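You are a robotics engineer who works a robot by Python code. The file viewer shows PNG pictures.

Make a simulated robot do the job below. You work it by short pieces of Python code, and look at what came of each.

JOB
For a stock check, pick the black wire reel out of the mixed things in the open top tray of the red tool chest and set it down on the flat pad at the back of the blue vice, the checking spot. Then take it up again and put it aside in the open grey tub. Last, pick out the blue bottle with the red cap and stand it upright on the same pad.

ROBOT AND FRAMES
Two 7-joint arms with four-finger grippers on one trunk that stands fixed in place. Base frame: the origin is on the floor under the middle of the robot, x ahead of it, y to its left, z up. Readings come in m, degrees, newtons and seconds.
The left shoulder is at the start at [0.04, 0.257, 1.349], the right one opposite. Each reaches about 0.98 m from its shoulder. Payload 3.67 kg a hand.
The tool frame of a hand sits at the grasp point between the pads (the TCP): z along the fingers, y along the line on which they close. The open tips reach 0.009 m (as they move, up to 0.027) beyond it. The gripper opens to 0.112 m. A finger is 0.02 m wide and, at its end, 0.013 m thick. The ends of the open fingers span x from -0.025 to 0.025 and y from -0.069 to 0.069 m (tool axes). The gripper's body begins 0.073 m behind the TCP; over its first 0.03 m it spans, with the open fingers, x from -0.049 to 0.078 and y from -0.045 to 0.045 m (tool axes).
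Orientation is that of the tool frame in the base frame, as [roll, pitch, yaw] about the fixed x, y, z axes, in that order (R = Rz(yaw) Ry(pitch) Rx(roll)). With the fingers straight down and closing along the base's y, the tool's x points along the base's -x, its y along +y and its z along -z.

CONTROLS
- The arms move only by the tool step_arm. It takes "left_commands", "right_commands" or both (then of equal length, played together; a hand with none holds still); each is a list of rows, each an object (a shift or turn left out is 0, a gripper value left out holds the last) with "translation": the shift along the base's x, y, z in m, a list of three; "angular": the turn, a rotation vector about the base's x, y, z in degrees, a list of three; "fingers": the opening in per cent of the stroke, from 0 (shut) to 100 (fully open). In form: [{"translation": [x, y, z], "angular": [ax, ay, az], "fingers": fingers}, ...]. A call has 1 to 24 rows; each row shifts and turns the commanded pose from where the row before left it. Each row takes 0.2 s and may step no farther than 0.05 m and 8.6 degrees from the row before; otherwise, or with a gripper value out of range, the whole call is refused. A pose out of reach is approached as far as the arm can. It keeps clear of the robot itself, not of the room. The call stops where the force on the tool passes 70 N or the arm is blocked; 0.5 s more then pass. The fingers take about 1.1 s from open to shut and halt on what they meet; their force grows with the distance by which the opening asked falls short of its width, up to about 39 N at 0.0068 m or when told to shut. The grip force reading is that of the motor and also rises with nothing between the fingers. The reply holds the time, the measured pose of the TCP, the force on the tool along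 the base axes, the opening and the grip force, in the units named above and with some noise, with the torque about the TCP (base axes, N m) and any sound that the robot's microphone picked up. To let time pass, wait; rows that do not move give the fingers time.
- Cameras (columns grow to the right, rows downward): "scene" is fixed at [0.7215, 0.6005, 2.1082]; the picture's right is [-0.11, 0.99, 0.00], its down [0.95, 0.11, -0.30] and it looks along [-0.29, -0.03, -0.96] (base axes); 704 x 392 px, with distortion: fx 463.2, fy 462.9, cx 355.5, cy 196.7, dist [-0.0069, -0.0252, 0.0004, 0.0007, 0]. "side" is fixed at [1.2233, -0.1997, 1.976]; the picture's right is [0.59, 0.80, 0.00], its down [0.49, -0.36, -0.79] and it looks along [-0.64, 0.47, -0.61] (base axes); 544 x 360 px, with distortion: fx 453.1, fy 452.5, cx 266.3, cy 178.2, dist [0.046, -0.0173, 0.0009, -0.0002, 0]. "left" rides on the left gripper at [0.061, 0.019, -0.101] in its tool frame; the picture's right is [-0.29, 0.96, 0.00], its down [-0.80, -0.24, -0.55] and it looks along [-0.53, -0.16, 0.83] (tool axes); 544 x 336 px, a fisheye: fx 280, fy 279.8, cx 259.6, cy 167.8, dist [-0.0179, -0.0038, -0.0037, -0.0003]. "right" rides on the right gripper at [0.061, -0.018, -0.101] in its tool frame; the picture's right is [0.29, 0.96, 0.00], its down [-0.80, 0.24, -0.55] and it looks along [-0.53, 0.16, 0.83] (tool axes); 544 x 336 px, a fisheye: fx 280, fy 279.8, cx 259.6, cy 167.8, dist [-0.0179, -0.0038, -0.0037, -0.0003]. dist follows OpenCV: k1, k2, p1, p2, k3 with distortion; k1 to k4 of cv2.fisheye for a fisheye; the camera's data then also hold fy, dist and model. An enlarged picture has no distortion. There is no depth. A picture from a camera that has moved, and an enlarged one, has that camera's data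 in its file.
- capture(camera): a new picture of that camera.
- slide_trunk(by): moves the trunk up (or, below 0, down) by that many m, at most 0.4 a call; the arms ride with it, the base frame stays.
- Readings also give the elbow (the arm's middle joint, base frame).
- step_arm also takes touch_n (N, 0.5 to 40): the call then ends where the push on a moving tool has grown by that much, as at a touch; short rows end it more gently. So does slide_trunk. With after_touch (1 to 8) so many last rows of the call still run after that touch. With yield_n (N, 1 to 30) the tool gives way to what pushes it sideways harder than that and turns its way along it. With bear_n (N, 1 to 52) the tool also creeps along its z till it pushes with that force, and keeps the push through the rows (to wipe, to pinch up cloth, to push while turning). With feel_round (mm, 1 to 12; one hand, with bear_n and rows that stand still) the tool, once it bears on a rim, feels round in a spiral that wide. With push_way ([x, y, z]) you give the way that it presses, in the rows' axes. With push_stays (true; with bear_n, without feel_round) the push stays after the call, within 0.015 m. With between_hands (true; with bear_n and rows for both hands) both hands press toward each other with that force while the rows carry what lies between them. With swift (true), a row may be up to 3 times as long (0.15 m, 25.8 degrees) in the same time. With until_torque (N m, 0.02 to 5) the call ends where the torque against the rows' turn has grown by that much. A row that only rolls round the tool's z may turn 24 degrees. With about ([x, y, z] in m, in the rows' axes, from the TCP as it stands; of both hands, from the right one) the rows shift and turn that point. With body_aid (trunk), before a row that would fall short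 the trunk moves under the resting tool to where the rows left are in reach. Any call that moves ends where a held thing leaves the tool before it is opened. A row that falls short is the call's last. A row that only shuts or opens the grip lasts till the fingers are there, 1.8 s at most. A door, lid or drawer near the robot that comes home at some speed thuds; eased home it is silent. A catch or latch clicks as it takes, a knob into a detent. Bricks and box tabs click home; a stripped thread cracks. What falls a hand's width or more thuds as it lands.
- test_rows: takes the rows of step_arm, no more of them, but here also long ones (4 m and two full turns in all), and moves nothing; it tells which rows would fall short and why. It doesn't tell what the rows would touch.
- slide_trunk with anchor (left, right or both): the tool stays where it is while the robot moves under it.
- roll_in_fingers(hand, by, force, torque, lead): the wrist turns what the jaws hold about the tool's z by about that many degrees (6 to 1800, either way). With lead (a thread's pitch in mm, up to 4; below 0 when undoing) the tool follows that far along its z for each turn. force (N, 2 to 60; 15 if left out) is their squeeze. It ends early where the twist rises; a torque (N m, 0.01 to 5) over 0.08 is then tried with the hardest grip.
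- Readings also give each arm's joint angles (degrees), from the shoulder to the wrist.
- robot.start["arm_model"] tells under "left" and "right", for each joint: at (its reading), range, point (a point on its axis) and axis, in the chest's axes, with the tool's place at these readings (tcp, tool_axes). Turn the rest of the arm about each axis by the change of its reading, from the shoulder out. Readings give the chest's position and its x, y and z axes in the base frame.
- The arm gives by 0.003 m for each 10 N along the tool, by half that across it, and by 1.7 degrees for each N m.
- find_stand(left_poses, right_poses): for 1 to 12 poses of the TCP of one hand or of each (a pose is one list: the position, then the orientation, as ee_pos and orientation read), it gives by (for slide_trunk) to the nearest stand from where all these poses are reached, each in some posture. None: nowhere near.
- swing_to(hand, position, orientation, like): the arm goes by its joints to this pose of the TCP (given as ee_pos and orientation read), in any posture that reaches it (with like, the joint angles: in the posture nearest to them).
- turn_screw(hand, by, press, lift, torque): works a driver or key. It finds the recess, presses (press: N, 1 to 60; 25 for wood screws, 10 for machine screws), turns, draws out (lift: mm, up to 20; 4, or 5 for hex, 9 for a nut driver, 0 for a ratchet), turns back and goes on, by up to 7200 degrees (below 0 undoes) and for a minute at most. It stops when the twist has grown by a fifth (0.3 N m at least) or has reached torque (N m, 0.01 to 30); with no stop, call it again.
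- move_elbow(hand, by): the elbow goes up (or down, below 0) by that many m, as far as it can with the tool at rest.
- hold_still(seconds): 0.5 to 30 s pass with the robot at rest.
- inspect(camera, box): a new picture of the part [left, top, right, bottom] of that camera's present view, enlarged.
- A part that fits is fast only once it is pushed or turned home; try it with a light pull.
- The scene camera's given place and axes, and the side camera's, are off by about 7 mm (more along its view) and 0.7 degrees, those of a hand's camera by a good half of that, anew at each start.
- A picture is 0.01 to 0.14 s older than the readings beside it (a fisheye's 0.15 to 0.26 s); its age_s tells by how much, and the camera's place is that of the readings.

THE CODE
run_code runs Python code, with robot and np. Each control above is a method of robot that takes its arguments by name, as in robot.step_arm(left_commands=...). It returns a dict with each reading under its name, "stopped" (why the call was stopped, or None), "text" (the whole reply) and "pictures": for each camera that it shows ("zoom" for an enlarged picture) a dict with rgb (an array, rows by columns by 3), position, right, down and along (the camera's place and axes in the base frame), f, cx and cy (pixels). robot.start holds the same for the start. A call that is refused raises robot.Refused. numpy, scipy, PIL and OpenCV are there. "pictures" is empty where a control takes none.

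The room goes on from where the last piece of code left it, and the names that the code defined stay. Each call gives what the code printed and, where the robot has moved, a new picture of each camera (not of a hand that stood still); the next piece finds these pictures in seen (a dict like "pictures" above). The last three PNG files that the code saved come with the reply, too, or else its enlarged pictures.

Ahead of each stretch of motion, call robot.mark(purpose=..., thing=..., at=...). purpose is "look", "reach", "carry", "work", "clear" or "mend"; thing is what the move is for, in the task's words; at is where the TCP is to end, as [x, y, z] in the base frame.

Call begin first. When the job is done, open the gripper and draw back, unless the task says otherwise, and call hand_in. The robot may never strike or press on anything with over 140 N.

Request:
begin()

```text
The code runs in /workdir/runs/start0.
time_s: 0.0
left_ee_pos: [0.359, 0.4639, 1.4089]
left_orientation: [-180.0, 0.0, -179.9]
left_contact_force: [0.4, 0.6, -0.1]
left_ft_torque: [0.0, -0.02, -0.04]
left_finger_gap: 0.112
left_finger_force: 0.0
left_joint angles: [28.1, 126.2, -5.2, 113.0, 130.2, -99.5, 15.7]
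left_elbow: [-0.0299, 0.5403, 1.5458]
right_ee_pos: [0.4293, 0.039, 1.3971]
right_orientation: [-179.9, -0.1, -179.8]
right_contact_force: [-0.8, -0.7, 1.1]
right_ft_torque: [-0.01, -0.01, 0.01]
right_finger_gap: 0.1118
right_finger_force: 0.0
right_joint angles: [112.0, 17.9, -75.4, 95.6, -66.1, 107.9, -95.8]
right_elbow: [0.3555, -0.3343, 1.4836]
trunk travel left (down, up): [-0.469, 0.045]
chest position: [0.0039, 0.0023, 1.3475]
chest axes: [[1.0, 0.0004, -0.0034], [-0.0004, 1.0, -0.0019], [0.0034, 0.0019, 1.0]]
at 0 s; pictures: scene, right, left, side
```

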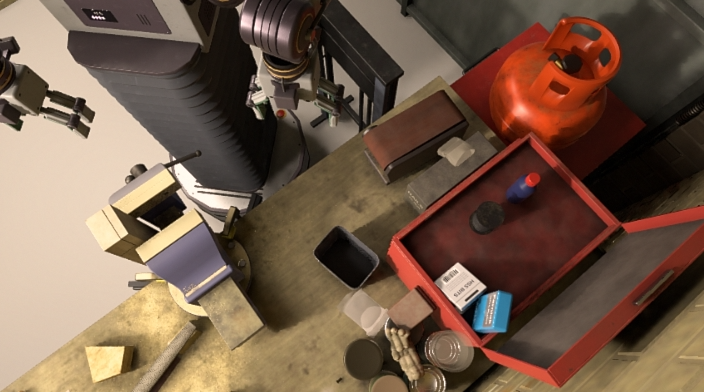

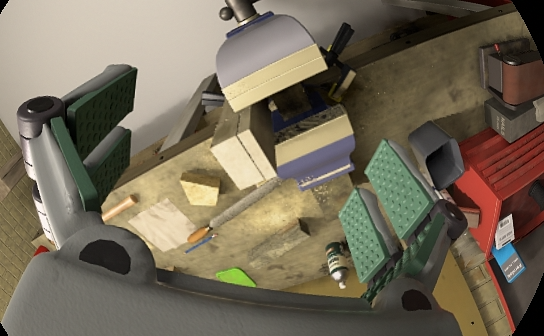

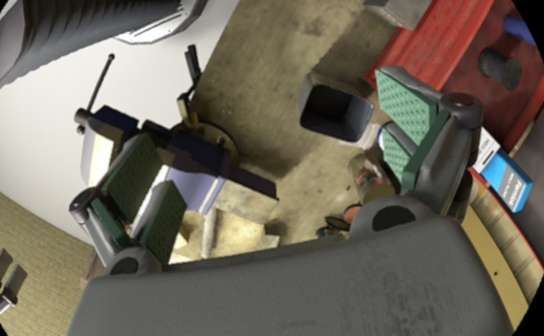

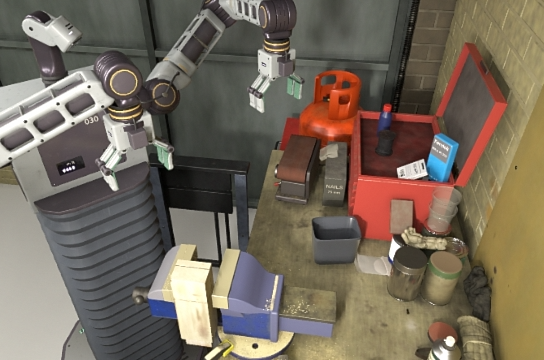

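```python
import cv2, json
from PIL import Image
S=robot.start
print(S.keys())
for k,p in S['pictures'].items():
    print(k,{a:(b if a!='rgb' else b.shape) for a,b in p.items()})
print(S['arm_model'])
Z={}
def zoom(cam,box,name):
    r=robot.inspect(camera=cam,box=box)
    p=r['pictures']['zoom']; Z[name]=p
    Image.fromarray(p['rgb']).save(name+'.png')
    print(name,{a:(b if a!='rgb' else b.shape) for a,b in p.items()})
    return p
zoom('scene',[450,155,570,255],'a1')
zoom('side',[350,90,430,170],'a2')
zoom('left',[444,0,544,100],'a3')
```

```text
dict_keys(['stopped', 'text', 'time_s', 'left_ee_pos', 'left_orientation', 'left_contact_force', 'left_ft_torque', 'left_finger_gap', 'left_finger_force', 'left_joint angles', 'left_elbow', 'right_ee_pos', 'right_orientation', 'right_contact_force', 'right_ft_torque', 'right_finger_gap', 'right_finger_force', 'right_joint angles', 'right_elbow', 'trunk travel left (down, up)', 'chest position', 'chest axes', 'pictures', 'arm_model'])
scene {'position': array([0.7215, 0.6005, 2.1082]), 'right': array([-0.1133,  0.9936,  0.    ]), 'down': array([ 0.9493,  0.1082, -0.2952]), 'along': array([-0.2933, -0.0334, -0.9554]), 'f': 463.2, 'cx': 355.5, 'cy': 196.7, 'fy': 462.9, 'dist': array([-0.0069, -0.0252,  0.0004,  0.0007,  0.    ]), 'model': 'radial', 'age_s': 0.035, 'rgb': (392, 704, 3)}
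right {'position': array([0.3661, 0.0213, 1.4991]), 'right': array([-0.289 ,  0.9574, -0.0011]), 'down': array([0.7971, 0.2413, 0.5536]), 'along': array([ 0.5302,  0.159 , -0.8328]), 'f': 280.0, 'cx': 259.6, 'cy': 167.8, 'fy': 279.8, 'dist': array([-0.0179, -0.0038, -0.0037, -0.0003]), 'model': 'fisheye', 'age_s': 0.186, 'rgb': (336, 544, 3)}
left {'position': array([0.298 , 0.4805, 1.5092]), 'right': array([ 0.2865,  0.9581, -0.0011]), 'down': array([ 0.7981, -0.238 ,  0.5536]), 'along': array([ 0.5301, -0.1594, -0.8328]), 'f': 280.0, 'cx': 259.6, 'cy': 167.8, 'fy': 279.8, 'dist': array([-0.0179, -0.0038, -0.0037, -0.0003]), 'model': 'fisheye', 'age_s': 0.211, 'rgb': (336, 544, 3)}
side {'position': array([ 1.2233, -0.1997,  1.976 ]), 'right': array([0.5948, 0.8039, 0.    ]), 'down': array([ 0.4924, -0.3643, -0.7904]), 'along': array([-0.6354,  0.4701, -0.6126]), 'f': 453.1, 'cx': 266.3, 'cy': 178.2, 'fy': 452.5, 'dist': array([ 0.046 , -0.0173,  0.0009, -0.0002,  0.    ]), 'model': 'radial', 'age_s': 0.032, 'rgb': (360, 544, 3)}
{'left': {'at': [28.05, 126.24, -5.21, 112.97, 130.21, -99.53, 15.65], 'range': [[-66.0, 170.0], [-23.0, 147.0], [-147.0, 147.0], [2.0, 144.0], [-164.0, 164.0], [-115.0, 115.0], [-172.0, 172.0]], 'point': [[0.0355, 0.1786, 0.0014], [0.0355, 0.254, 0.0015], [0.006, 0.3389, 0.0566], [-0.0334, 0.5388, 0.1983], [0.0911, 0.5295, 0.2408], [0.3489, 0.4574, 0.2872], [0.3492, 0.4575, 0.2322]], 'axis': [[0.0, -1.0, -0.0019], [0.8809, -0.0009, 0.4732], [0.2798, -0.8055, -0.5223], [0.3001, 0.5902, -0.7494], [-0.9488, 0.2656, -0.1708], [-0.2688, -0.9632, -0.0046], [-0.0063, -0.0031, 1.0]], 'slides': [False, False, False, False, False, False, False], 'tcp': [0.3503, 0.4581, 0.0657], 'tool_axes': [[-1.0, -0.001, -0.0063], [-0.0011, 1.0, 0.0031], [0.0063, 0.0031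, -1.0]]}, 'right': {'at': [112.04, 17.89, -75.43, 95.56, -66.05, 107.9, -95.83], 'range': [[-66.0, 170.0], [-23.0, 147.0], [-147.0, 147.0], [2.0, 144.0], [-164.0, 164.0], [-115.0, 115.0], [-172.0, 172.0]], 'point': [[0.0355, -0.1836, 0.0007], [0.0355, -0.2591, 0.0006], [0.1284, -0.2915, 0.0385], [0.3509, -0.3375, 0.1381], [0.3919, -0.2236, 0.1905], [0.4174, 0.0334, 0.2749], [0.4177, 0.0335, 0.2199]], 'axis': [[0.0, -1.0, -0.0019], [0.3783, 0.0017, -0.9257], [0.8809, -0.3079, 0.3594], [-0.4377, -0.241, 0.8662], [0.0939, 0.9459, 0.3106], [-0.9949, 0.1008, -0.006], [0.0063, 0.0028, -1.0]], 'slides': [False, False, False, False, False, False, False], 'tcp': [0.4188, 0.034, 0.0534], 'tool_axes': [[-1.0, -0.0008, -0.0063], [-0.0008, 1.0, 0.0028], [0.0063, 0.0028, -1.0]]}}
a1 {'position': array([0.7215, 0.6005, 2.1082]), 'right': array([-0.1133,  0.9936,  0.    ]), 'down': array([ 0.9493,  0.1082, -0.2952]), 'along': array([-0.2933, -0.0334, -0.9554]), 'f': 1802.9, 'cx': -250.3, 'cy': 162.8, 'age_s': 0.035, 'rgb': (390, 704, 3)}
a2 {'position': array([ 1.2233, -0.1997,  1.976 ]), 'right': array([0.5948, 0.8039, 0.    ]), 'down': array([ 0.4924, -0.3643, -0.7904]), 'along': array([-0.6354,  0.4701, -0.6126]), 'f': 2031.0, 'cx': -280.0, 'cy': 394.9, 'age_s': 0.032, 'rgb': (358, 544, 3)}
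a3 {'position': array([0.298 , 0.4805, 1.5092]), 'right': array([ 0.2865,  0.9581, -0.0011]), 'down': array([ 0.7981, -0.238 ,  0.5536]), 'along': array([ 0.5301, -0.1594, -0.8328]), 'f': 294.4, 'cx': -87.5, 'cy': 631.1, 'age_s': 0.211, 'rgb': (544, 544, 3)}
at 0 s; pictures: a1.png, a2.png, a3.png
```

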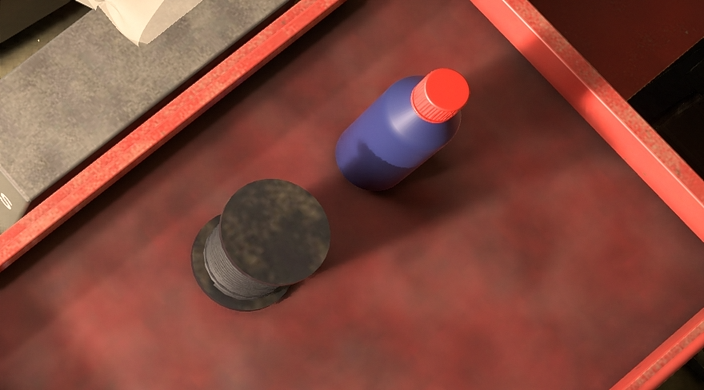

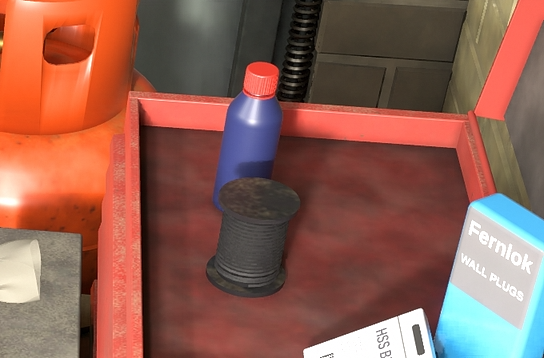

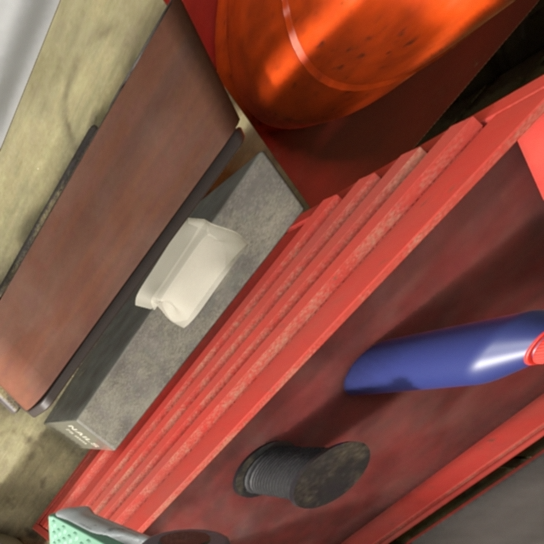

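```python
zoom('scene',[130,230,300,360],'b1')
zoom('side',[220,255,360,355],'b2')
zoom('left',[160,110,300,230],'b3')
```

```text
b1 {'position': array([0.7215, 0.6005, 2.1082]), 'right': array([-0.1133,  0.9936,  0.    ]), 'down': array([ 0.9493,  0.1082, -0.2952]), 'along': array([-0.2933, -0.0334, -0.9554]), 'f': 1379.7, 'cx': 772.7, 'cy': -99.5, 'age_s': 0.035, 'rgb': (390, 704, 3)}
b2 {'position': array([ 1.2233, -0.1997,  1.976 ]), 'right': array([0.5948, 0.8039, 0.    ]), 'down': array([ 0.4924, -0.3643, -0.7904]), 'along': array([-0.6354,  0.4701, -0.6126]), 'f': 1639.4, 'cx': 186.5, 'cy': -277.4, 'age_s': 0.032, 'rgb': (358, 544, 3)}
b3 {'position': array([0.298 , 0.4805, 1.5092]), 'right': array([ 0.2865,  0.9581, -0.0011]), 'down': array([ 0.7981, -0.238 ,  0.5536]), 'along': array([ 0.5301, -0.1594, -0.8328]), 'f': 1031.1, 'cx': 391.2, 'cy': 262.8, 'age_s': 0.211, 'rgb': (544, 544, 3)}
at 0 s; pictures: b1.png, b2.png, b3.png
```

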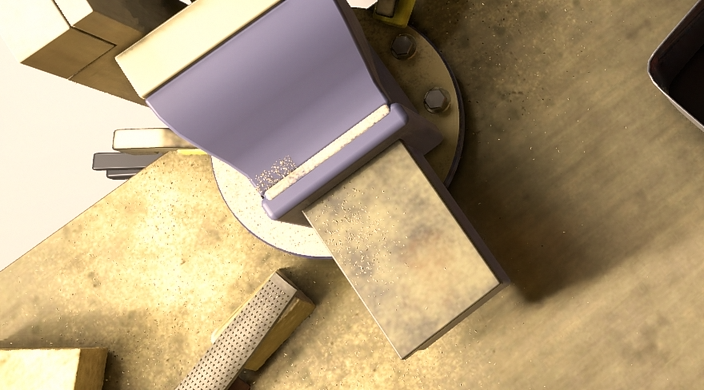

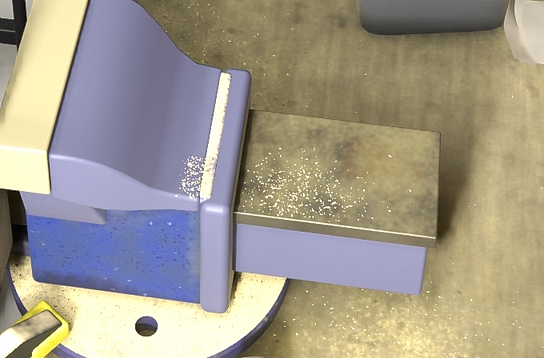

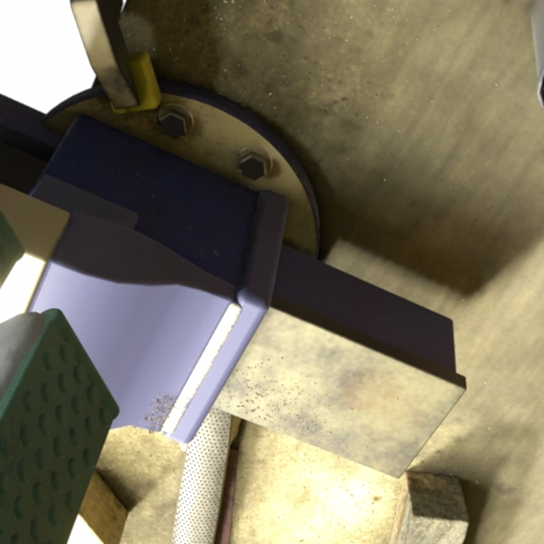

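```python
zoom('scene',[295,215,405,300],'c1')
zoom('side',[295,205,385,275],'c2')
zoom('left',[285,65,395,155],'c3')
```

```text
c1 {'position': array([0.7215, 0.6005, 2.1082]), 'right': array([-0.1133,  0.9936,  0.    ]), 'down': array([ 0.9493,  0.1082, -0.2952]), 'along': array([-0.2933, -0.0334, -0.9554]), 'f': 2126.4, 'cx': 377.2, 'cy': -84.3, 'age_s': 0.035, 'rgb': (390, 704, 3)}
c2 {'position': array([ 1.2233, -0.1997,  1.976 ]), 'right': array([0.5948, 0.8039, 0.    ]), 'down': array([ 0.4924, -0.3643, -0.7904]), 'along': array([-0.6354,  0.4701, -0.6126]), 'f': 2322.6, 'cx': -104.7, 'cy': -137.0, 'age_s': 0.032, 'rgb': (358, 544, 3)}
c3 {'position': array([0.298 , 0.4805, 1.5092]), 'right': array([ 0.2865,  0.9581, -0.0011]), 'down': array([ 0.7981, -0.238 ,  0.5536]), 'along': array([ 0.5301, -0.1594, -0.8328]), 'f': 1162.9, 'cx': -106.1, 'cy': 545.5, 'age_s': 0.211, 'rgb': (544, 544, 3)}
at 0 s; pictures: c1.png, c2.png, c3.png
```

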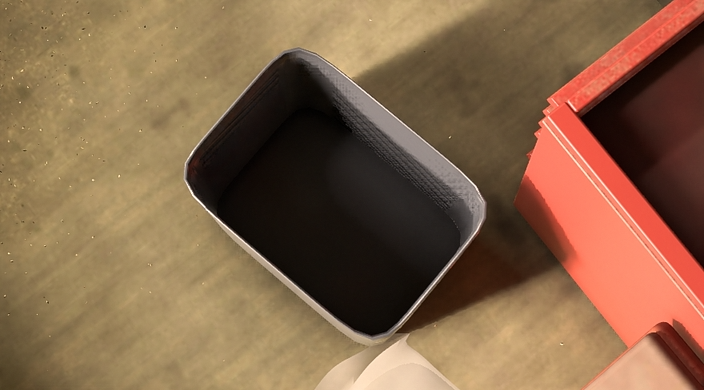

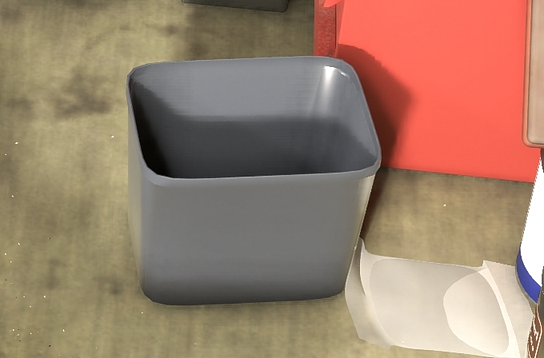

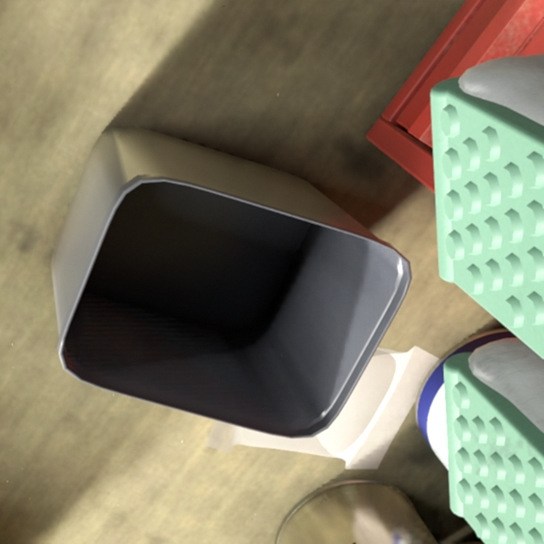

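```python
np.set_printoptions(precision=4,suppress=True)
def ray(p,u,v):
    if 'dist' in p:
        K=np.array([[p['f'],0,p['cx']],[0,p.get('fy',p['f']),p['cy']],[0,0,1]],float)
        pt=np.array([[[u,v]]],float)
        if p['model']=='fisheye': x,y=cv2.fisheye.undistortPoints(pt,K,np.array(p['dist'],float))[0,0]
        else: x,y=cv2.undistortPoints(pt,K,np.array(p['dist'],float))[0,0]
    else: x=(u-p['cx'])/p['f']; y=(v-p['cy'])/p['f']
    d=x*np.array(p['right'])+y*np.array(p['down'])+np.array(p['along'])
    return np.array(p['position'],float),d/np.linalg.norm(d)
def proj(p,X):
    X=np.atleast_2d(np.array(X,float))-np.array(p['position'])
    c=np.stack([X@np.array(p['right']),X@np.array(p['down']),X@np.array(p['along'])],1)
    if 'dist' in p:
        K=np.array([[p['f'],0,p['cx']],[0,p.get('fy',p['f']),p['cy']],[0,0,1]],float)
        if p['model']=='fisheye': return cv2.fisheye.projectPoints(c[:,None,:],np.zeros(3),np.zeros(3),K,np.array(p['dist'],float))[0][:,0]
        return cv2.projectPoints(c,np.zeros(3),np.zeros(3),K,np.array(p['dist'],float))[0][:,0]
    return np.stack([p['cx']+p['f']*c[:,0]/c[:,2],p['cy']+p['f']*c[:,1]/c[:,2]],1)
def P(n): return Z[n] if isinstance(n,str) else n
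def tri(*obs,name=''):
    A=np.zeros((3,3));b=np.zeros(3);rs=[]
    for n,u,v in obs:
        o,d=ray(P(n),u,v);M=np.eye(3)-np.outer(d,d);A+=M;b+=M@o;rs.append((o,M))
    X=np.linalg.solve(A,b)
    print(name,X,'res mm',[round(1000*np.linalg.norm(M@(X-o)),1) for o,M in rs]);return X
def onz(n,u,v,z):
    o,d=ray(P(n),u,v);return o+d*(z-o[2])/d[2]
tri(('a1',276,230),('a2',259,198),('a3',333,474),name='reel top')
tri(('a1',447,89),('a2',262,69),name='cap top')
tri(('b1',402,358),('b2',437,237),('b3',400,477),name='pad far -y')
tri(('b1',501,283),('b2',441,132),('b3',466,389),name='pad far +y')
tri(('b1',303,211),('b2',234,211),name='pad near -y')
tri(('b1',400,141),('b2',250,110),name='pad near +y')
tri(('c1',295,49),('c2',133,68),('c3',137,179),name='tub1')
tri(('c1',185,174),('c2',153,178),('c3',63,365),name='tub2')
tri(('c1',375,339),('c2',376,168),('c3',318,434),name='tub3')
tri(('c1',486,207),('c2',343,60),('c3',407,258),name='tub4')
```

```text
reel top [0.446  0.8545 1.1886] res mm [np.float64(6.0), np.float64(5.7), np.float64(4.6)]
cap top [0.3804 0.9204 1.2429] res mm [np.float64(4.3), np.float64(4.3)]
pad far -y [0.7813 0.3347 1.0124] res mm [np.float64(10.8), np.float64(5.4), np.float64(6.8)]
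pad far +y [0.7185 0.398  1.0129] res mm [np.float64(9.2), np.float64(5.3), np.float64(5.3)]
pad near -y [0.6831 0.2332 1.0156] res mm [np.float64(6.7), np.float64(6.7)]
pad near +y [0.6211 0.2969 1.0149] res mm [np.float64(6.1), np.float64(6.1)]
tub1 [0.4666 0.5341 1.0109] res mm [np.float64(7.6), np.float64(5.6), np.float64(4.0)]
tub2 [0.5413 0.4851 1.0085] res mm [np.float64(8.8), np.float64(5.7), np.float64(4.6)]
tub3 [0.613  0.5944 1.0089] res mm [np.float64(9.0), np.float64(5.6), np.float64(6.1)]
tub4 [0.537  0.643  1.0088] res mm [np.float64(7.2), np.float64(5.4), np.float64(4.3)]
at 0 s; pictures: none, as the robot has not moved
```

```python
zoom('scene',[235,60,355,140],'d1')
zoom('side',[235,45,325,120],'d2')
zoom('side',[90,125,190,200],'d3')
```

```text
d1 {'position': array([0.7215, 0.6005, 2.1082]), 'right': array([-0.1133,  0.9936,  0.    ]), 'down': array([ 0.9493,  0.1082, -0.2952]), 'along': array([-0.2933, -0.0334, -0.9554]), 'f': 2249.9, 'cx': 646.5, 'cy': 666.1, 'age_s': 0.035, 'rgb': (390, 704, 3)}
d2 {'position': array([ 1.2233, -0.1997,  1.976 ]), 'right': array([0.5948, 0.8039, 0.    ]), 'down': array([ 0.4924, -0.3643, -0.7904]), 'along': array([-0.6354,  0.4701, -0.6126]), 'f': 2171.8, 'cx': 206.1, 'cy': 637.2, 'age_s': 0.032, 'rgb': (358, 544, 3)}
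d3 {'position': array([ 1.2233, -0.1997,  1.976 ]), 'right': array([0.5948, 0.8039, 0.    ]), 'down': array([ 0.4924, -0.3643, -0.7904]), 'along': array([-0.6354,  0.4701, -0.6126]), 'f': 2167.0, 'cx': 872.8, 'cy': 254.2, 'age_s': 0.032, 'rgb': (358, 544, 3)}
at 0 s; pictures: d1.png, d2.png, d3.png
```

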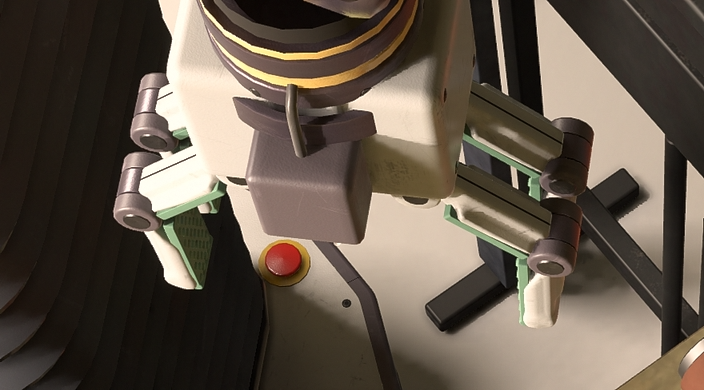

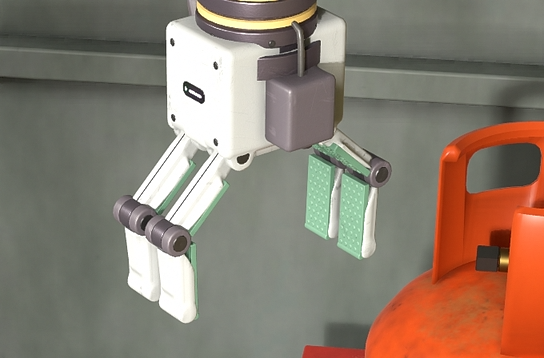

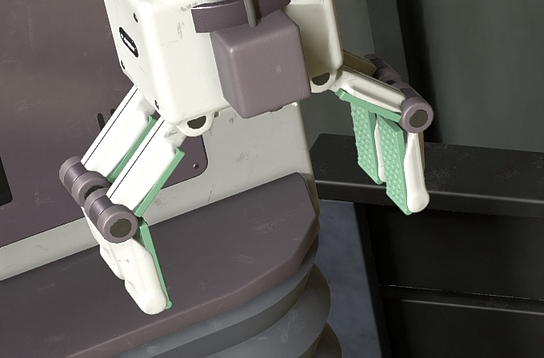

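```python
zoom('scene',[0,70,110,150],'e1')
zoom('right',[270,140,370,240],'e2')
zoom('right',[395,100,485,200],'e3')
```

```text
e1 {'position': array([0.7215, 0.6005, 2.1082]), 'right': array([-0.1133,  0.9936,  0.    ]), 'down': array([ 0.9493,  0.1082, -0.2952]), 'along': array([-0.2933, -0.0334, -0.9554]), 'f': 2199.7, 'cx': 1742.1, 'cy': 613.6, 'age_s': 0.035, 'rgb': (390, 704, 3)}
e2 {'position': array([0.3661, 0.0213, 1.4991]), 'right': array([-0.289 ,  0.9574, -0.0011]), 'down': array([0.7971, 0.2413, 0.5536]), 'along': array([ 0.5302,  0.159 , -0.8328]), 'f': 1391.5, 'cx': -52.4, 'cy': 150.3, 'age_s': 0.186, 'rgb': (544, 544, 3)}
e3 {'position': array([0.3661, 0.0213, 1.4991]), 'right': array([-0.289 ,  0.9574, -0.0011]), 'down': array([0.7971, 0.2413, 0.5536]), 'along': array([ 0.5302,  0.159 , -0.8328]), 'f': 950.7, 'cx': -503.2, 'cy': 356.6, 'age_s': 0.186, 'rgb': (544, 544, 3)}
at 0 s; pictures: e1.png, e2.png, e3.png
```

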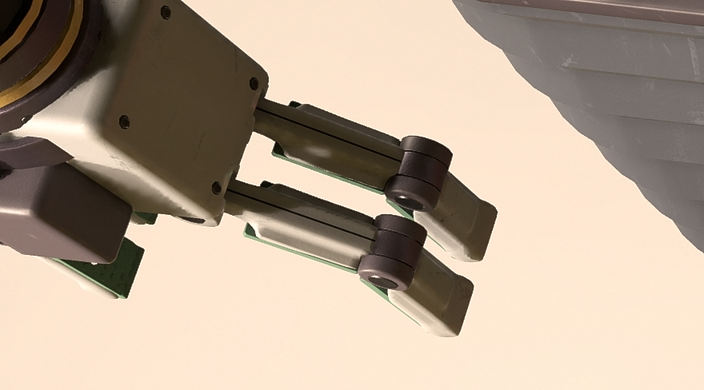

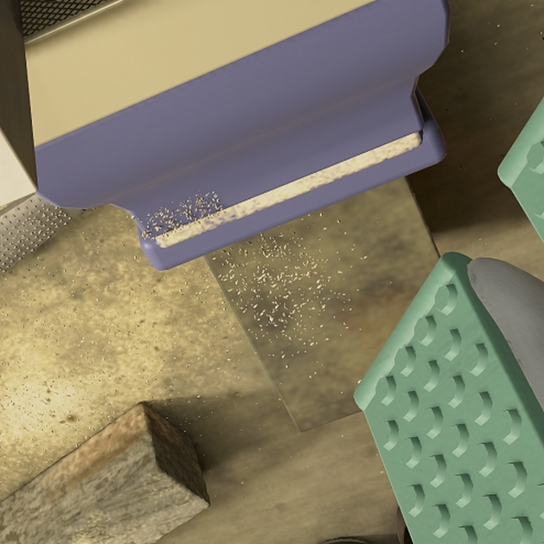

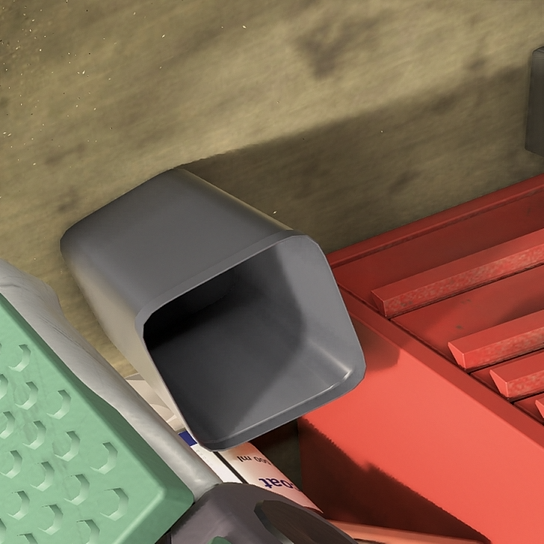

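```python
zoom('scene',[380,110,704,392],'f1')
zoom('side',[300,30,530,250],'f2')
zoom('left',[360,40,544,230],'f3')
```

```text
f1 {'position': array([0.7215, 0.6005, 2.1082]), 'right': array([-0.1133,  0.9936,  0.    ]), 'down': array([ 0.9493,  0.1082, -0.2952]), 'along': array([-0.2933, -0.0334, -0.9554]), 'f': 629.8, 'cx': 205.1, 'cy': 119.6, 'age_s': 0.035, 'rgb': (390, 704, 3)}
f2 {'position': array([ 1.2233, -0.1997,  1.976 ]), 'right': array([0.5948, 0.8039, 0.    ]), 'down': array([ 0.4924, -0.3643, -0.7904]), 'along': array([-0.6354,  0.4701, -0.6126]), 'f': 739.7, 'cx': 94.8, 'cy': 241.1, 'age_s': 0.032, 'rgb': (358, 544, 3)}
f3 {'position': array([0.298 , 0.4805, 1.5092]), 'right': array([ 0.2865,  0.9581, -0.0011]), 'down': array([ 0.7981, -0.238 ,  0.5536]), 'along': array([ 0.5301, -0.1594, -0.8328]), 'f': 214.3, 'cx': 84.3, 'cy': 459.3, 'age_s': 0.211, 'rgb': (544, 544, 3)}
at 0 s; pictures: f1.png, f2.png, f3.png
```

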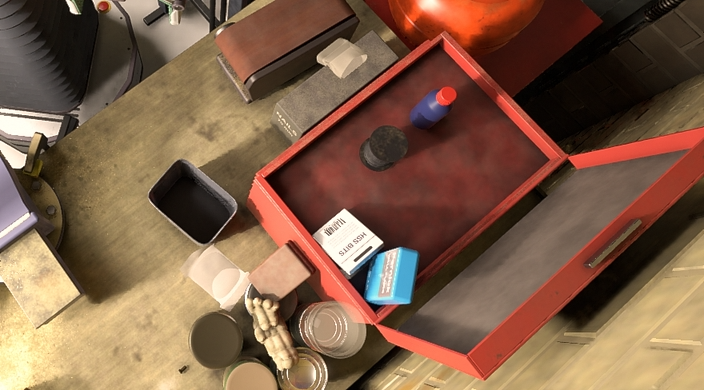

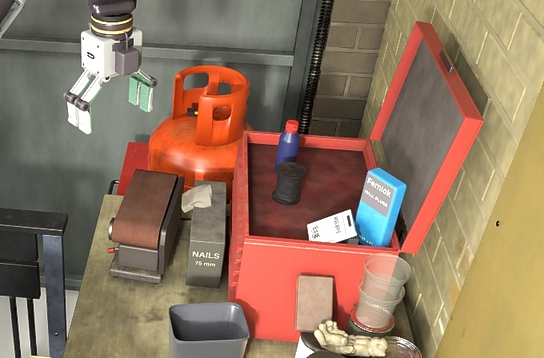

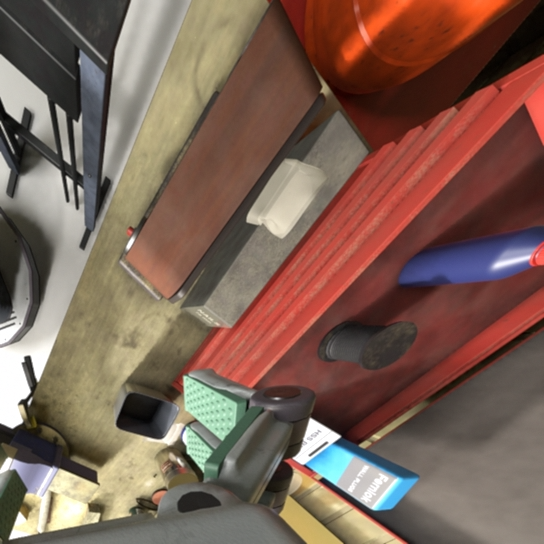

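```python
from scipy.spatial.transform import Rotation as Rot
def Rof(o): return Rot.from_euler('xyz',o,degrees=True).as_matrix()
for h,names in (('left',['d1','d2','c3','b3']),('right',['d3','e1','e2'])):
    R=Rof(S[h+'_orientation']);t=np.array(S[h+'_ee_pos'])
    for n in names:
        print(h,n)
        for y in (-0.056,0.056):
            print('  y',y,[ (x,proj(Z[n],t+R@np.array([x,y,0.009]))[0].round(0).tolist()) for x in (-0.025,-0.005,0.005,0.025)])
def crop(n,box,s,out):
    im=Image.fromarray(P(n)['rgb']).crop(box);im=im.resize((im.width*s,im.height*s),Image.BICUBIC);im.save(out+'.png')
zoom('left',[355,55,455,205],'g1')
zoom('left',[90,120,200,250],'g2')
zoom('right',[325,125,445,285],'g3')
```

```text
left d1
  y -0.056 [(-0.025, [206.0, 286.0]), (-0.005, [216.0, 235.0]), (0.005, [221.0, 209.0]), (0.025, [230.0, 159.0])]
  y 0.056 [(-0.025, [526.0, 319.0]), (-0.005, [533.0, 267.0]), (0.005, [537.0, 241.0]), (0.025, [544.0, 191.0])]
left d2
  y -0.056 [(-0.025, [186.0, 305.0]), (-0.005, [165.0, 291.0]), (0.005, [154.0, 283.0]), (0.025, [133.0, 269.0])]
  y 0.056 [(-0.025, [347.0, 247.0]), (-0.005, [324.0, 234.0]), (0.005, [313.0, 227.0]), (0.025, [292.0, 214.0])]
left c3
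  y -0.056 [(-0.025, [-457.0, 745.0]), (-0.005, [-533.0, 626.0]), (0.005, [-575.0, 559.0]), (0.025, [-671.0, 408.0])]
  y 0.056 [(-0.025, [452.0, 534.0]), (-0.005, [445.0, 377.0]), (0.005, [442.0, 289.0]), (0.025, [433.0, 84.0])]
left b3
  y -0.056 [(-0.025, [80.0, 440.0]), (-0.005, [13.0, 334.0]), (0.005, [-25.0, 275.0]), (0.025, [-110.0, 141.0])]
  y 0.056 [(-0.025, [886.0, 252.0]), (-0.005, [880.0, 114.0]), (0.005, [877.0, 35.0]), (0.025, [869.0, -147.0])]
right d3
  y -0.056 [(-0.025, [153.0, 299.0]), (-0.005, [135.0, 276.0]), (0.005, [127.0, 265.0]), (0.025, [110.0, 243.0])]
  y 0.056 [(-0.025, [389.0, 207.0]), (-0.005, [369.0, 187.0]), (0.005, [359.0, 176.0]), (0.025, [340.0, 156.0])]
right e1
  y -0.056 [(-0.025, [112.0, 312.0]), (-0.005, [130.0, 262.0]), (0.005, [139.0, 237.0]), (0.025, [156.0, 188.0])]
  y 0.056 [(-0.025, [417.0, 344.0]), (-0.005, [433.0, 293.0]), (0.005, [441.0, 268.0]), (0.025, [456.0, 218.0])]
right e2
  y -0.056 [(-0.025, [-700.0, 148.0]), (-0.005, [-692.0, -33.0]), (0.005, [-687.0, -136.0]), (0.025, [-676.0, -373.0])]
  y 0.056 [(-0.025, [365.0, 394.0]), (-0.005, [454.0, 254.0]), (0.005, [503.0, 176.0]), (0.025, [615.0, -0.0])]
g1 {'position': array([0.298 , 0.4805, 1.5092]), 'right': array([ 0.2865,  0.9581, -0.0011]), 'down': array([ 0.7981, -0.238 ,  0.5536]), 'along': array([ 0.5301, -0.1594, -0.8328]), 'f': 779.5, 'cx': -228.0, 'cy': 416.2, 'age_s': 0.211, 'rgb': (544, 544, 3)}
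g2 {'position': array([0.298 , 0.4805, 1.5092]), 'right': array([ 0.2865,  0.9581, -0.0011]), 'down': array([ 0.7981, -0.238 ,  0.5536]), 'along': array([ 0.5301, -0.1594, -0.8328]), 'f': 985.0, 'cx': 736.8, 'cy': 196.6, 'age_s': 0.211, 'rgb': (544, 544, 3)}
g3 {'position': array([0.3661, 0.0213, 1.4991]), 'right': array([-0.289 ,  0.9574, -0.0011]), 'down': array([0.7971, 0.2413, 0.5536]), 'along': array([ 0.5302,  0.159 , -0.8328]), 'f': 746.0, 'cx': -138.6, 'cy': 137.5, 'age_s': 0.186, 'rgb': (544, 544, 3)}
at 0 s; pictures: g1.png, g2.png, g3.png
```

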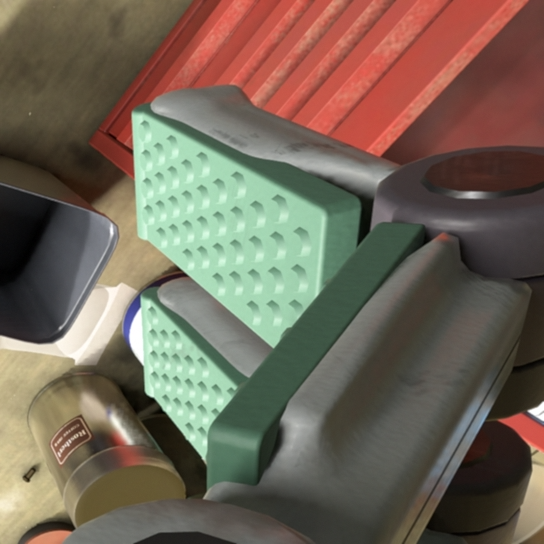

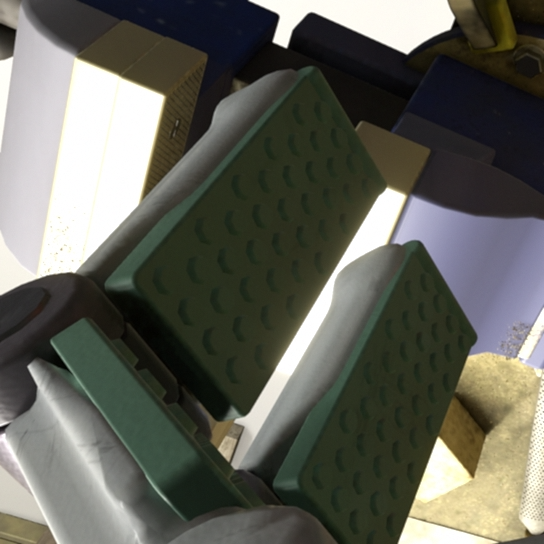

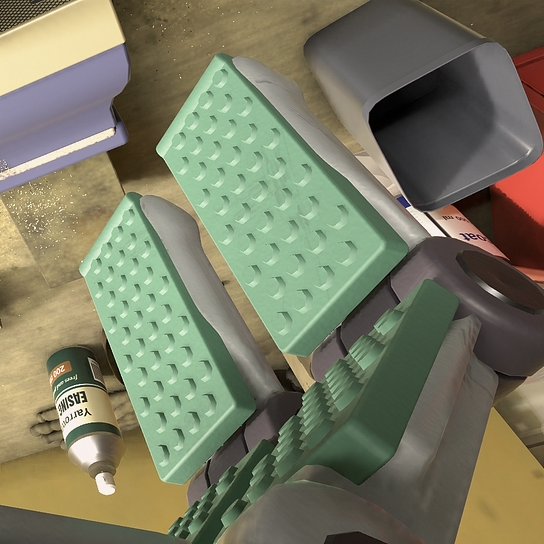

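```python
from scipy.optimize import least_squares
camof={}
for n,p in Z.items():
    for c,q in S['pictures'].items():
        if np.allclose(p['position'],q['position']): camof[n]=c
def corrected(p,x):
    M=np.stack([p['right'],p['down'],p['along']],1)
    U,_,Vt=np.linalg.svd(M);M=U@Vt
    M2=M@Rot.from_rotvec(x[3:6]).as_matrix()
    q=dict(p);q['position']=np.array(p['position'])+M@x[:3];q['right'],q['down'],q['along']=M2.T
    return q
def tip(h,x,y,r=S): return np.array(r[h+'_ee_pos'])+Rof(r[h+'_orientation'])@np.array([x,y,0.009])
xs=(0.025,0.005,-0.005,-0.025)
known=[]
for n,h,y,px in [('g1','left',.056,[(133,109),(138,237),(141,291),(146,395)]),('g2','left',-.056,[(315,66),(387,186),(419,240),(478,340)]),
  ('g3','right',.056,[(217,53),(156,150),(129,192),(79,270)]),('d2','left',.056,[(305,226),(328,239),(337,246),(360,259)]),('d2','left',-.056,[None,None,None,(198,317)]),
  ('d3','right',.056,[(358,163),(378,184),(386,195),(407,215)]),('d3','right',-.056,[None,None,None,(172,306)]),
  ('d1','left',-.056,[None,None,None,(203,289)]),('d1','left',.056,[None,None,None,(520,322)]),('e1','right',-.056,[None,None,(145,250),(127,298)])]:
    for x,q in zip(xs,px):
        if q: known.append((n,tip(h,x,y),q))
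pts={
'reeltop':[('a1',276,230),('a2',259,198),('a3',333,474)],
'captop':[('a1',447,89),('a2',262,69)],
'padA':[('b1',402,358),('b2',437,237),('b3',400,477),('e2',300,431)],
'padB':[('b1',501,283),('b2',441,132),('b3',466,389)],
'stripA':[('b1',267,198),('b2',206,197),('b3',168,431),('e2',160,242)],
'stripB':[('b1',388,108),('b2',226,73),('b3',235,306),('e2',420,139)],
'tub1':[('c1',295,49),('c2',133,68),('c3',137,179),('e3',310,237)],
'tub2':[('c1',185,174),('c2',153,178),('c3',63,365),('e3',138,320)],
'tub3':[('c1',375,339),('c2',376,168),('c3',318,434),('e3',209,448)],
'tub4':[('c1',486,207),('c2',343,60),('c3',407,258),('e3',362,380)],
'bolt1':[('b1',403,45),('b3',172,123)],
'bolt2':[('b1',435,99),('b3',252,166)],
}
cams=['scene','side','left','right']
def BA():
    names=list(pts)
    X0=[]
    for k in names:
        A=np.zeros((3,3));b=np.zeros(3)
        for n,u,v in pts[k]:
            o,d=ray(Z[n],u,v);M=np.eye(3)-np.outer(d,d);A+=M;b+=M@o
        X0.append(np.linalg.solve(A,b))
    def res(z,verbose=False):
        C={c:z[6*i:6*i+6] for i,c in enumerate(cams)};X=z[24:].reshape(-1,3);r=[]
        cache={}
        def cp(n):
            if n not in cache: cache[n]=corrected(Z[n],C[camof[n]])
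            return cache[n]
        for c in cams:
            s=1 if c in('scene','side') else .55
            r+=list(C[c][:3]/(s*np.array([.005,.005,.009])))+list(C[c][3:]/np.radians(.5*s))
        for n,Xk,q in known:
            p=cp(n);d=np.linalg.norm(Xk-p['position']);sig=np.hypot(1.5,(0.0004 if camof[n] in('left','right') else 0.001)*p['f']/d)
            e=(proj(p,Xk)[0]-q);r+=list(e/sig)
            if verbose: print(n,e.round(1),end='; ')
        for k,Xi in zip(names,X):
            if verbose: print('\n',k,Xi,end=' ')
            for n,u,v in pts[k]:
                e=proj(cp(n),Xi)[0]-(u,v);r+=list(e/(4 if k.startswith('tub') else 2))
                if verbose: print(n,e.round(1),end='; ')
        return np.array(r)
    s=least_squares(res,np.r_[np.zeros(24),np.ravel(X0)],x_scale=0.01)
    res(s.x,True);print()
    C={c:s.x[6*i:6*i+6] for i,c in enumerate(cams)}
    for c in cams: print(c,C[c][:3]*1000,np.degrees(C[c][3:]))
    cov=np.linalg.inv(s.jac.T@s.jac);print('sd mm',(1000*np.sqrt(np.diag(cov))[24:]).reshape(-1,3)[:4].round(1))
    return C,dict(zip(names,s.x[24:].reshape(-1,3)))
C,W=BA()
def P(n): return corrected(Z[n],C[camof[n]]) if isinstance(n,str) else n
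def zoom(cam,box,name):
    r=robot.inspect(camera=cam,box=box)
    p=r['pictures']['zoom']; Z[name]=p; camof[name]=cam
    Image.fromarray(p['rgb']).save(name+'.png')
    return p
```

```text
g1 [-0.6 -1.4]; g1 [ 0.6 -0.4]; g1 [0.3 2. ]; g1 [ 0.1 -2. ]; g2 [-0.5 -0.2]; g2 [0.1 1.6]; g2 [0.4 1.9]; g2 [-0.4 -0.5]; g3 [0.7 0. ]; g3 [-0.5 -0.1]; g3 [-1.   0.7]; g3 [ 0.1 -1.1]; d2 [-0.4  0.1]; d2 [-1.8 -0.1]; d2 [ 0.1 -0.6]; d2 [-0.6 -0.5]; d2 [ 2.1 -0.9]; d3 [0.3 1.6]; d3 [-0.8  0.4]; d3 [ 0.8 -0.5]; d3 [-0.6  0.1]; d3 [ 1.2 -0.4]; d1 [ 1.9 -1.5]; d1 [-0.6  1.3]; e1 [-0.1 -0.5]; e1 [-0.4  1.1]; 
 reeltop [0.442  0.8555 1.1935] a1 [ 0.3 -0.2]; a2 [ 0.1 -0.3]; a3 [-0.5  0.2]; 
 captop [0.3714 0.9258 1.2452] a1 [-0.2 -0.4]; a2 [0.5 0.2]; 
 padA [0.7819 0.3326 1.0146] b1 [0.1 1. ]; b2 [-0.7  0.9]; b3 [-1.3  0. ]; e2 [1.5 0.2]; 
 padB [0.718  0.3966 1.0159] b1 [-0.8  0.3]; b2 [-0.2 -0.2]; b3 [ 0.6 -0.4]; 
 stripA [0.6775 0.2131 1.0406] b1 [ 0.8 -0.9]; b2 [-0.1  1.1]; b3 [-0.9 -0.2]; e2 [0.3 0.8]; 
 stripB [0.599  0.2903 1.0421] b1 [-0.7 -0.2]; b2 [ 0.2 -0.4]; b3 [ 0.6 -0.2]; e2 [-0.3 -0.1]; 
 tub1 [0.4634 0.5331 1.0154] c1 [ 1.4 -2. ]; c2 [-0.8 -1.6]; c3 [1.3 1.4]; e3 [-2.8 -0.7]; 
 tub2 [0.5395 0.4835 1.011 ] c1 [-1.3  3.4]; c2 [-0.1 -0.5]; c3 [-1.3 -1.7]; e3 [2.3 0.1]; 
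 tub3 [0.6108 0.5942 1.0111] c1 [1.  1.5]; c2 [ 0.5 -0.5]; c3 [-3.1 -1.7]; e3 [1.4 1.9]; 
 tub4 [0.5343 0.6427 1.0125] c1 [ 0.  -2.5]; c2 [-0.4  1.3]; c3 [2.2 2.4]; e3 [-0.9 -1.9]; 
 bolt1 [0.5294 0.2578 0.9237] b1 [-0.4 -0.1]; b3 [ 0.3 -0.1]; 
 bolt2 [0.5727 0.2952 0.9239] b1 [-0. -0.]; b3 [ 0. -0.]; 
scene [  3.3851  -0.3109 -11.8486] [-0.0074  0.0574 -0.6416]
side [-1.2996  1.2982 -7.3766] [ 0.297  -0.2771 -0.122 ]
left [-2.43    2.9365 -7.754 ] [ 0.0565 -0.4371 -0.0343]
right [ 0.818  -0.1973  3.9948] [-0.2993  0.5388 -0.1871]
sd mm [[1.3 2.1 2.1]
 [2.1 2.8 3.1]
 [1.4 1.2 2. ]
 [1.4 1.3 2.1]]
at 0 s; pictures: none, as the robot has not moved
```

```python
zoom('scene',[460,165,550,240],'h1')
zoom('side',[365,98,405,160],'h2')
zoom('left',[474,40,526,92],'h3')
for nm,o in {'tray near-left(outer)':[('f1',256,176),('f2',241,238)],'tray far-left':[('f1',444,32),('f2',244,130)],'tray far-right':[('f1',568,157),('f2',370,139)],
 'lid top far':[('f2',419,21),('f1',704,128)],'lid top near':[('f1',484,379),('f2',484,121)],'lid top near inner':[('f1',470,357),('f2',465,120)],
 'fernlok top':[('f1',410,250),('f2',378,168)],'fernlok top2':[('f1',404,304),('f2',401,187)],'cups top':[('f1',331,329),('f2',387,271)],
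 'hss top':[('f1',384,243),('f2',350,210)],'hss top2':[('f1',349,274),('f2',357,236)]}.items(): tri(*o,name=nm)
tri(('c2',148,297),('e3',62,240),name='tub bottom 2')
tri(('c3',108,130),('e3',177,167),name='tub bottom 1')
tri(('b1',303,211),('b2',234,211),name='pad near -y')
tri(('b1',400,141),('b2',250,110),name='pad near +y')
```

```text
tray near-left(outer) [0.5062 0.6611 1.147 ] res mm [np.float64(1.9), np.float64(1.9)]
tray far-left [0.2246 0.9503 1.1541] res mm [np.float64(0.5), np.float64(0.5)]
tray far-right [0.418  1.1491 1.1527] res mm [np.float64(0.9), np.float64(0.9)]
lid top far [0.4566 1.1458 1.4365] res mm [np.float64(3.4), np.float64(3.4)]
lid top near [0.7519 0.9005 1.4215] res mm [np.float64(0.0), np.float64(0.0)]
lid top near inner [0.7309 0.8863 1.4187] res mm [np.float64(1.6), np.float64(1.6)]
fernlok top [0.6134 0.867  1.2786] res mm [np.float64(3.2), np.float64(3.2)]
fernlok top2 [0.6768 0.8591 1.2736] res mm [np.float64(3.5), np.float64(3.5)]
cups top [0.7236 0.7951 1.1485] res mm [np.float64(2.2), np.float64(2.2)]
hss top [0.5906 0.8578 1.1771] res mm [np.float64(1.0), np.float64(1.0)]
hss top2 [0.6425 0.8119 1.1683] res mm [np.float64(1.0), np.float64(1.0)]
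tub bottom 2 [0.5384 0.4901 0.9036] res mm [np.float64(0.2), np.float64(0.2)]
tub bottom 1 [0.4715 0.5353 0.8983] res mm [np.float64(1.0), np.float64(1.0)]
pad near -y [0.6832 0.2337 1.0157] res mm [np.float64(0.2), np.float64(0.2)]
pad near +y [0.6201 0.2974 1.015 ] res mm [np.float64(0.6), np.float64(0.6)]
at 0 s; pictures: h1.png, h2.png, h3.png
```

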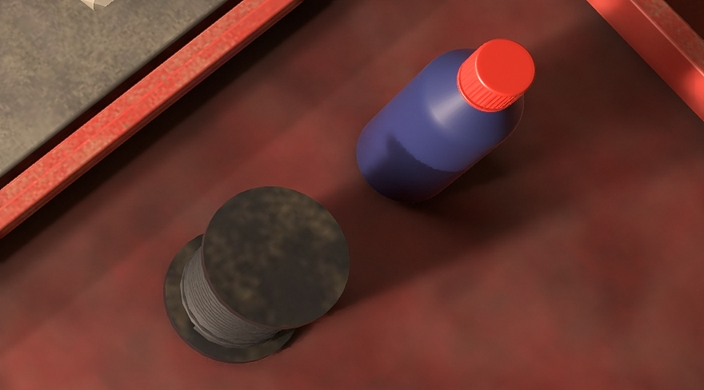

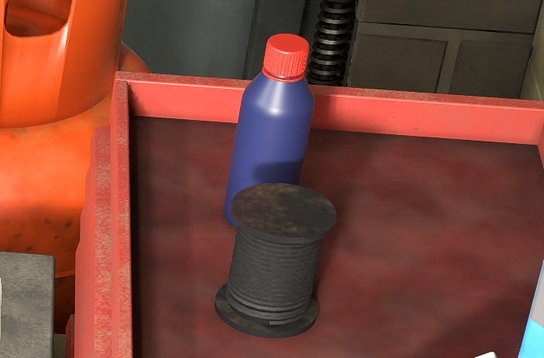

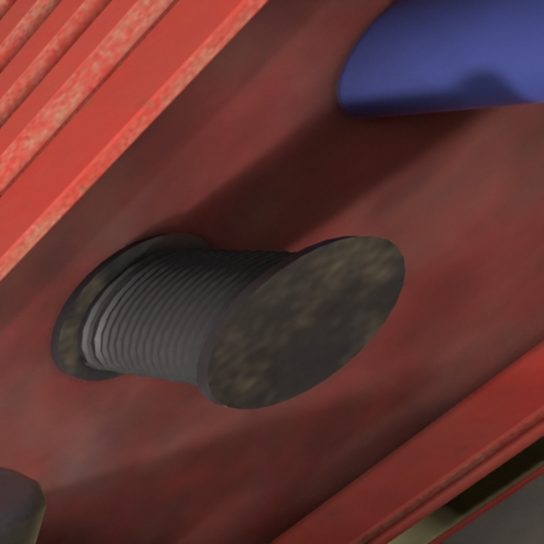

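```python
def circ(c,r,n=72):
    a=np.linspace(0,2*np.pi,n);return np.array(c)+r*np.stack([np.cos(a),np.sin(a),0*a],1)
def overlay(n,curves,out,s=2,gam=0.7):
    p=P(n);im=(255*(p['rgb']/255.)**gam).astype(np.uint8);im=cv2.resize(im,None,fx=s,fy=s,interpolation=cv2.INTER_CUBIC)
    for cv in curves:
        q=(proj(p,cv)+0.5)*s-0.5
        cv2.polylines(im,[(q*16).round().astype(np.int32)],False,(0,255,0),1,cv2.LINE_AA,4)
    Image.fromarray(im).save(out+'.png')
rt=tri(('h1',277,256),('h2',285,210),('h3',306,322),name='reel top')
ct=tri(('h1',504,67),('h2',288,43),name='cap top')
zf=1.122
cur=[circ(rt,0.030),circ([rt[0],rt[1],zf],0.030),circ([rt[0],rt[1],zf+0.005],0.025),circ(ct,0.0125),circ([ct[0],ct[1],zf+0.003],0.0225),circ([ct[0],ct[1],zf+0.09],0.0225)]
for n in ('h1','h2','h3'): overlay(n,cur,'o'+n)
```

```text
reel top [0.4426 0.8557 1.193 ] res mm [np.float64(0.2), np.float64(0.4), np.float64(0.2)]
cap top [0.372  0.9252 1.2457] res mm [np.float64(0.1), np.float64(0.1)]
at 0 s; pictures: oh1.png, oh2.png, oh3.png
```

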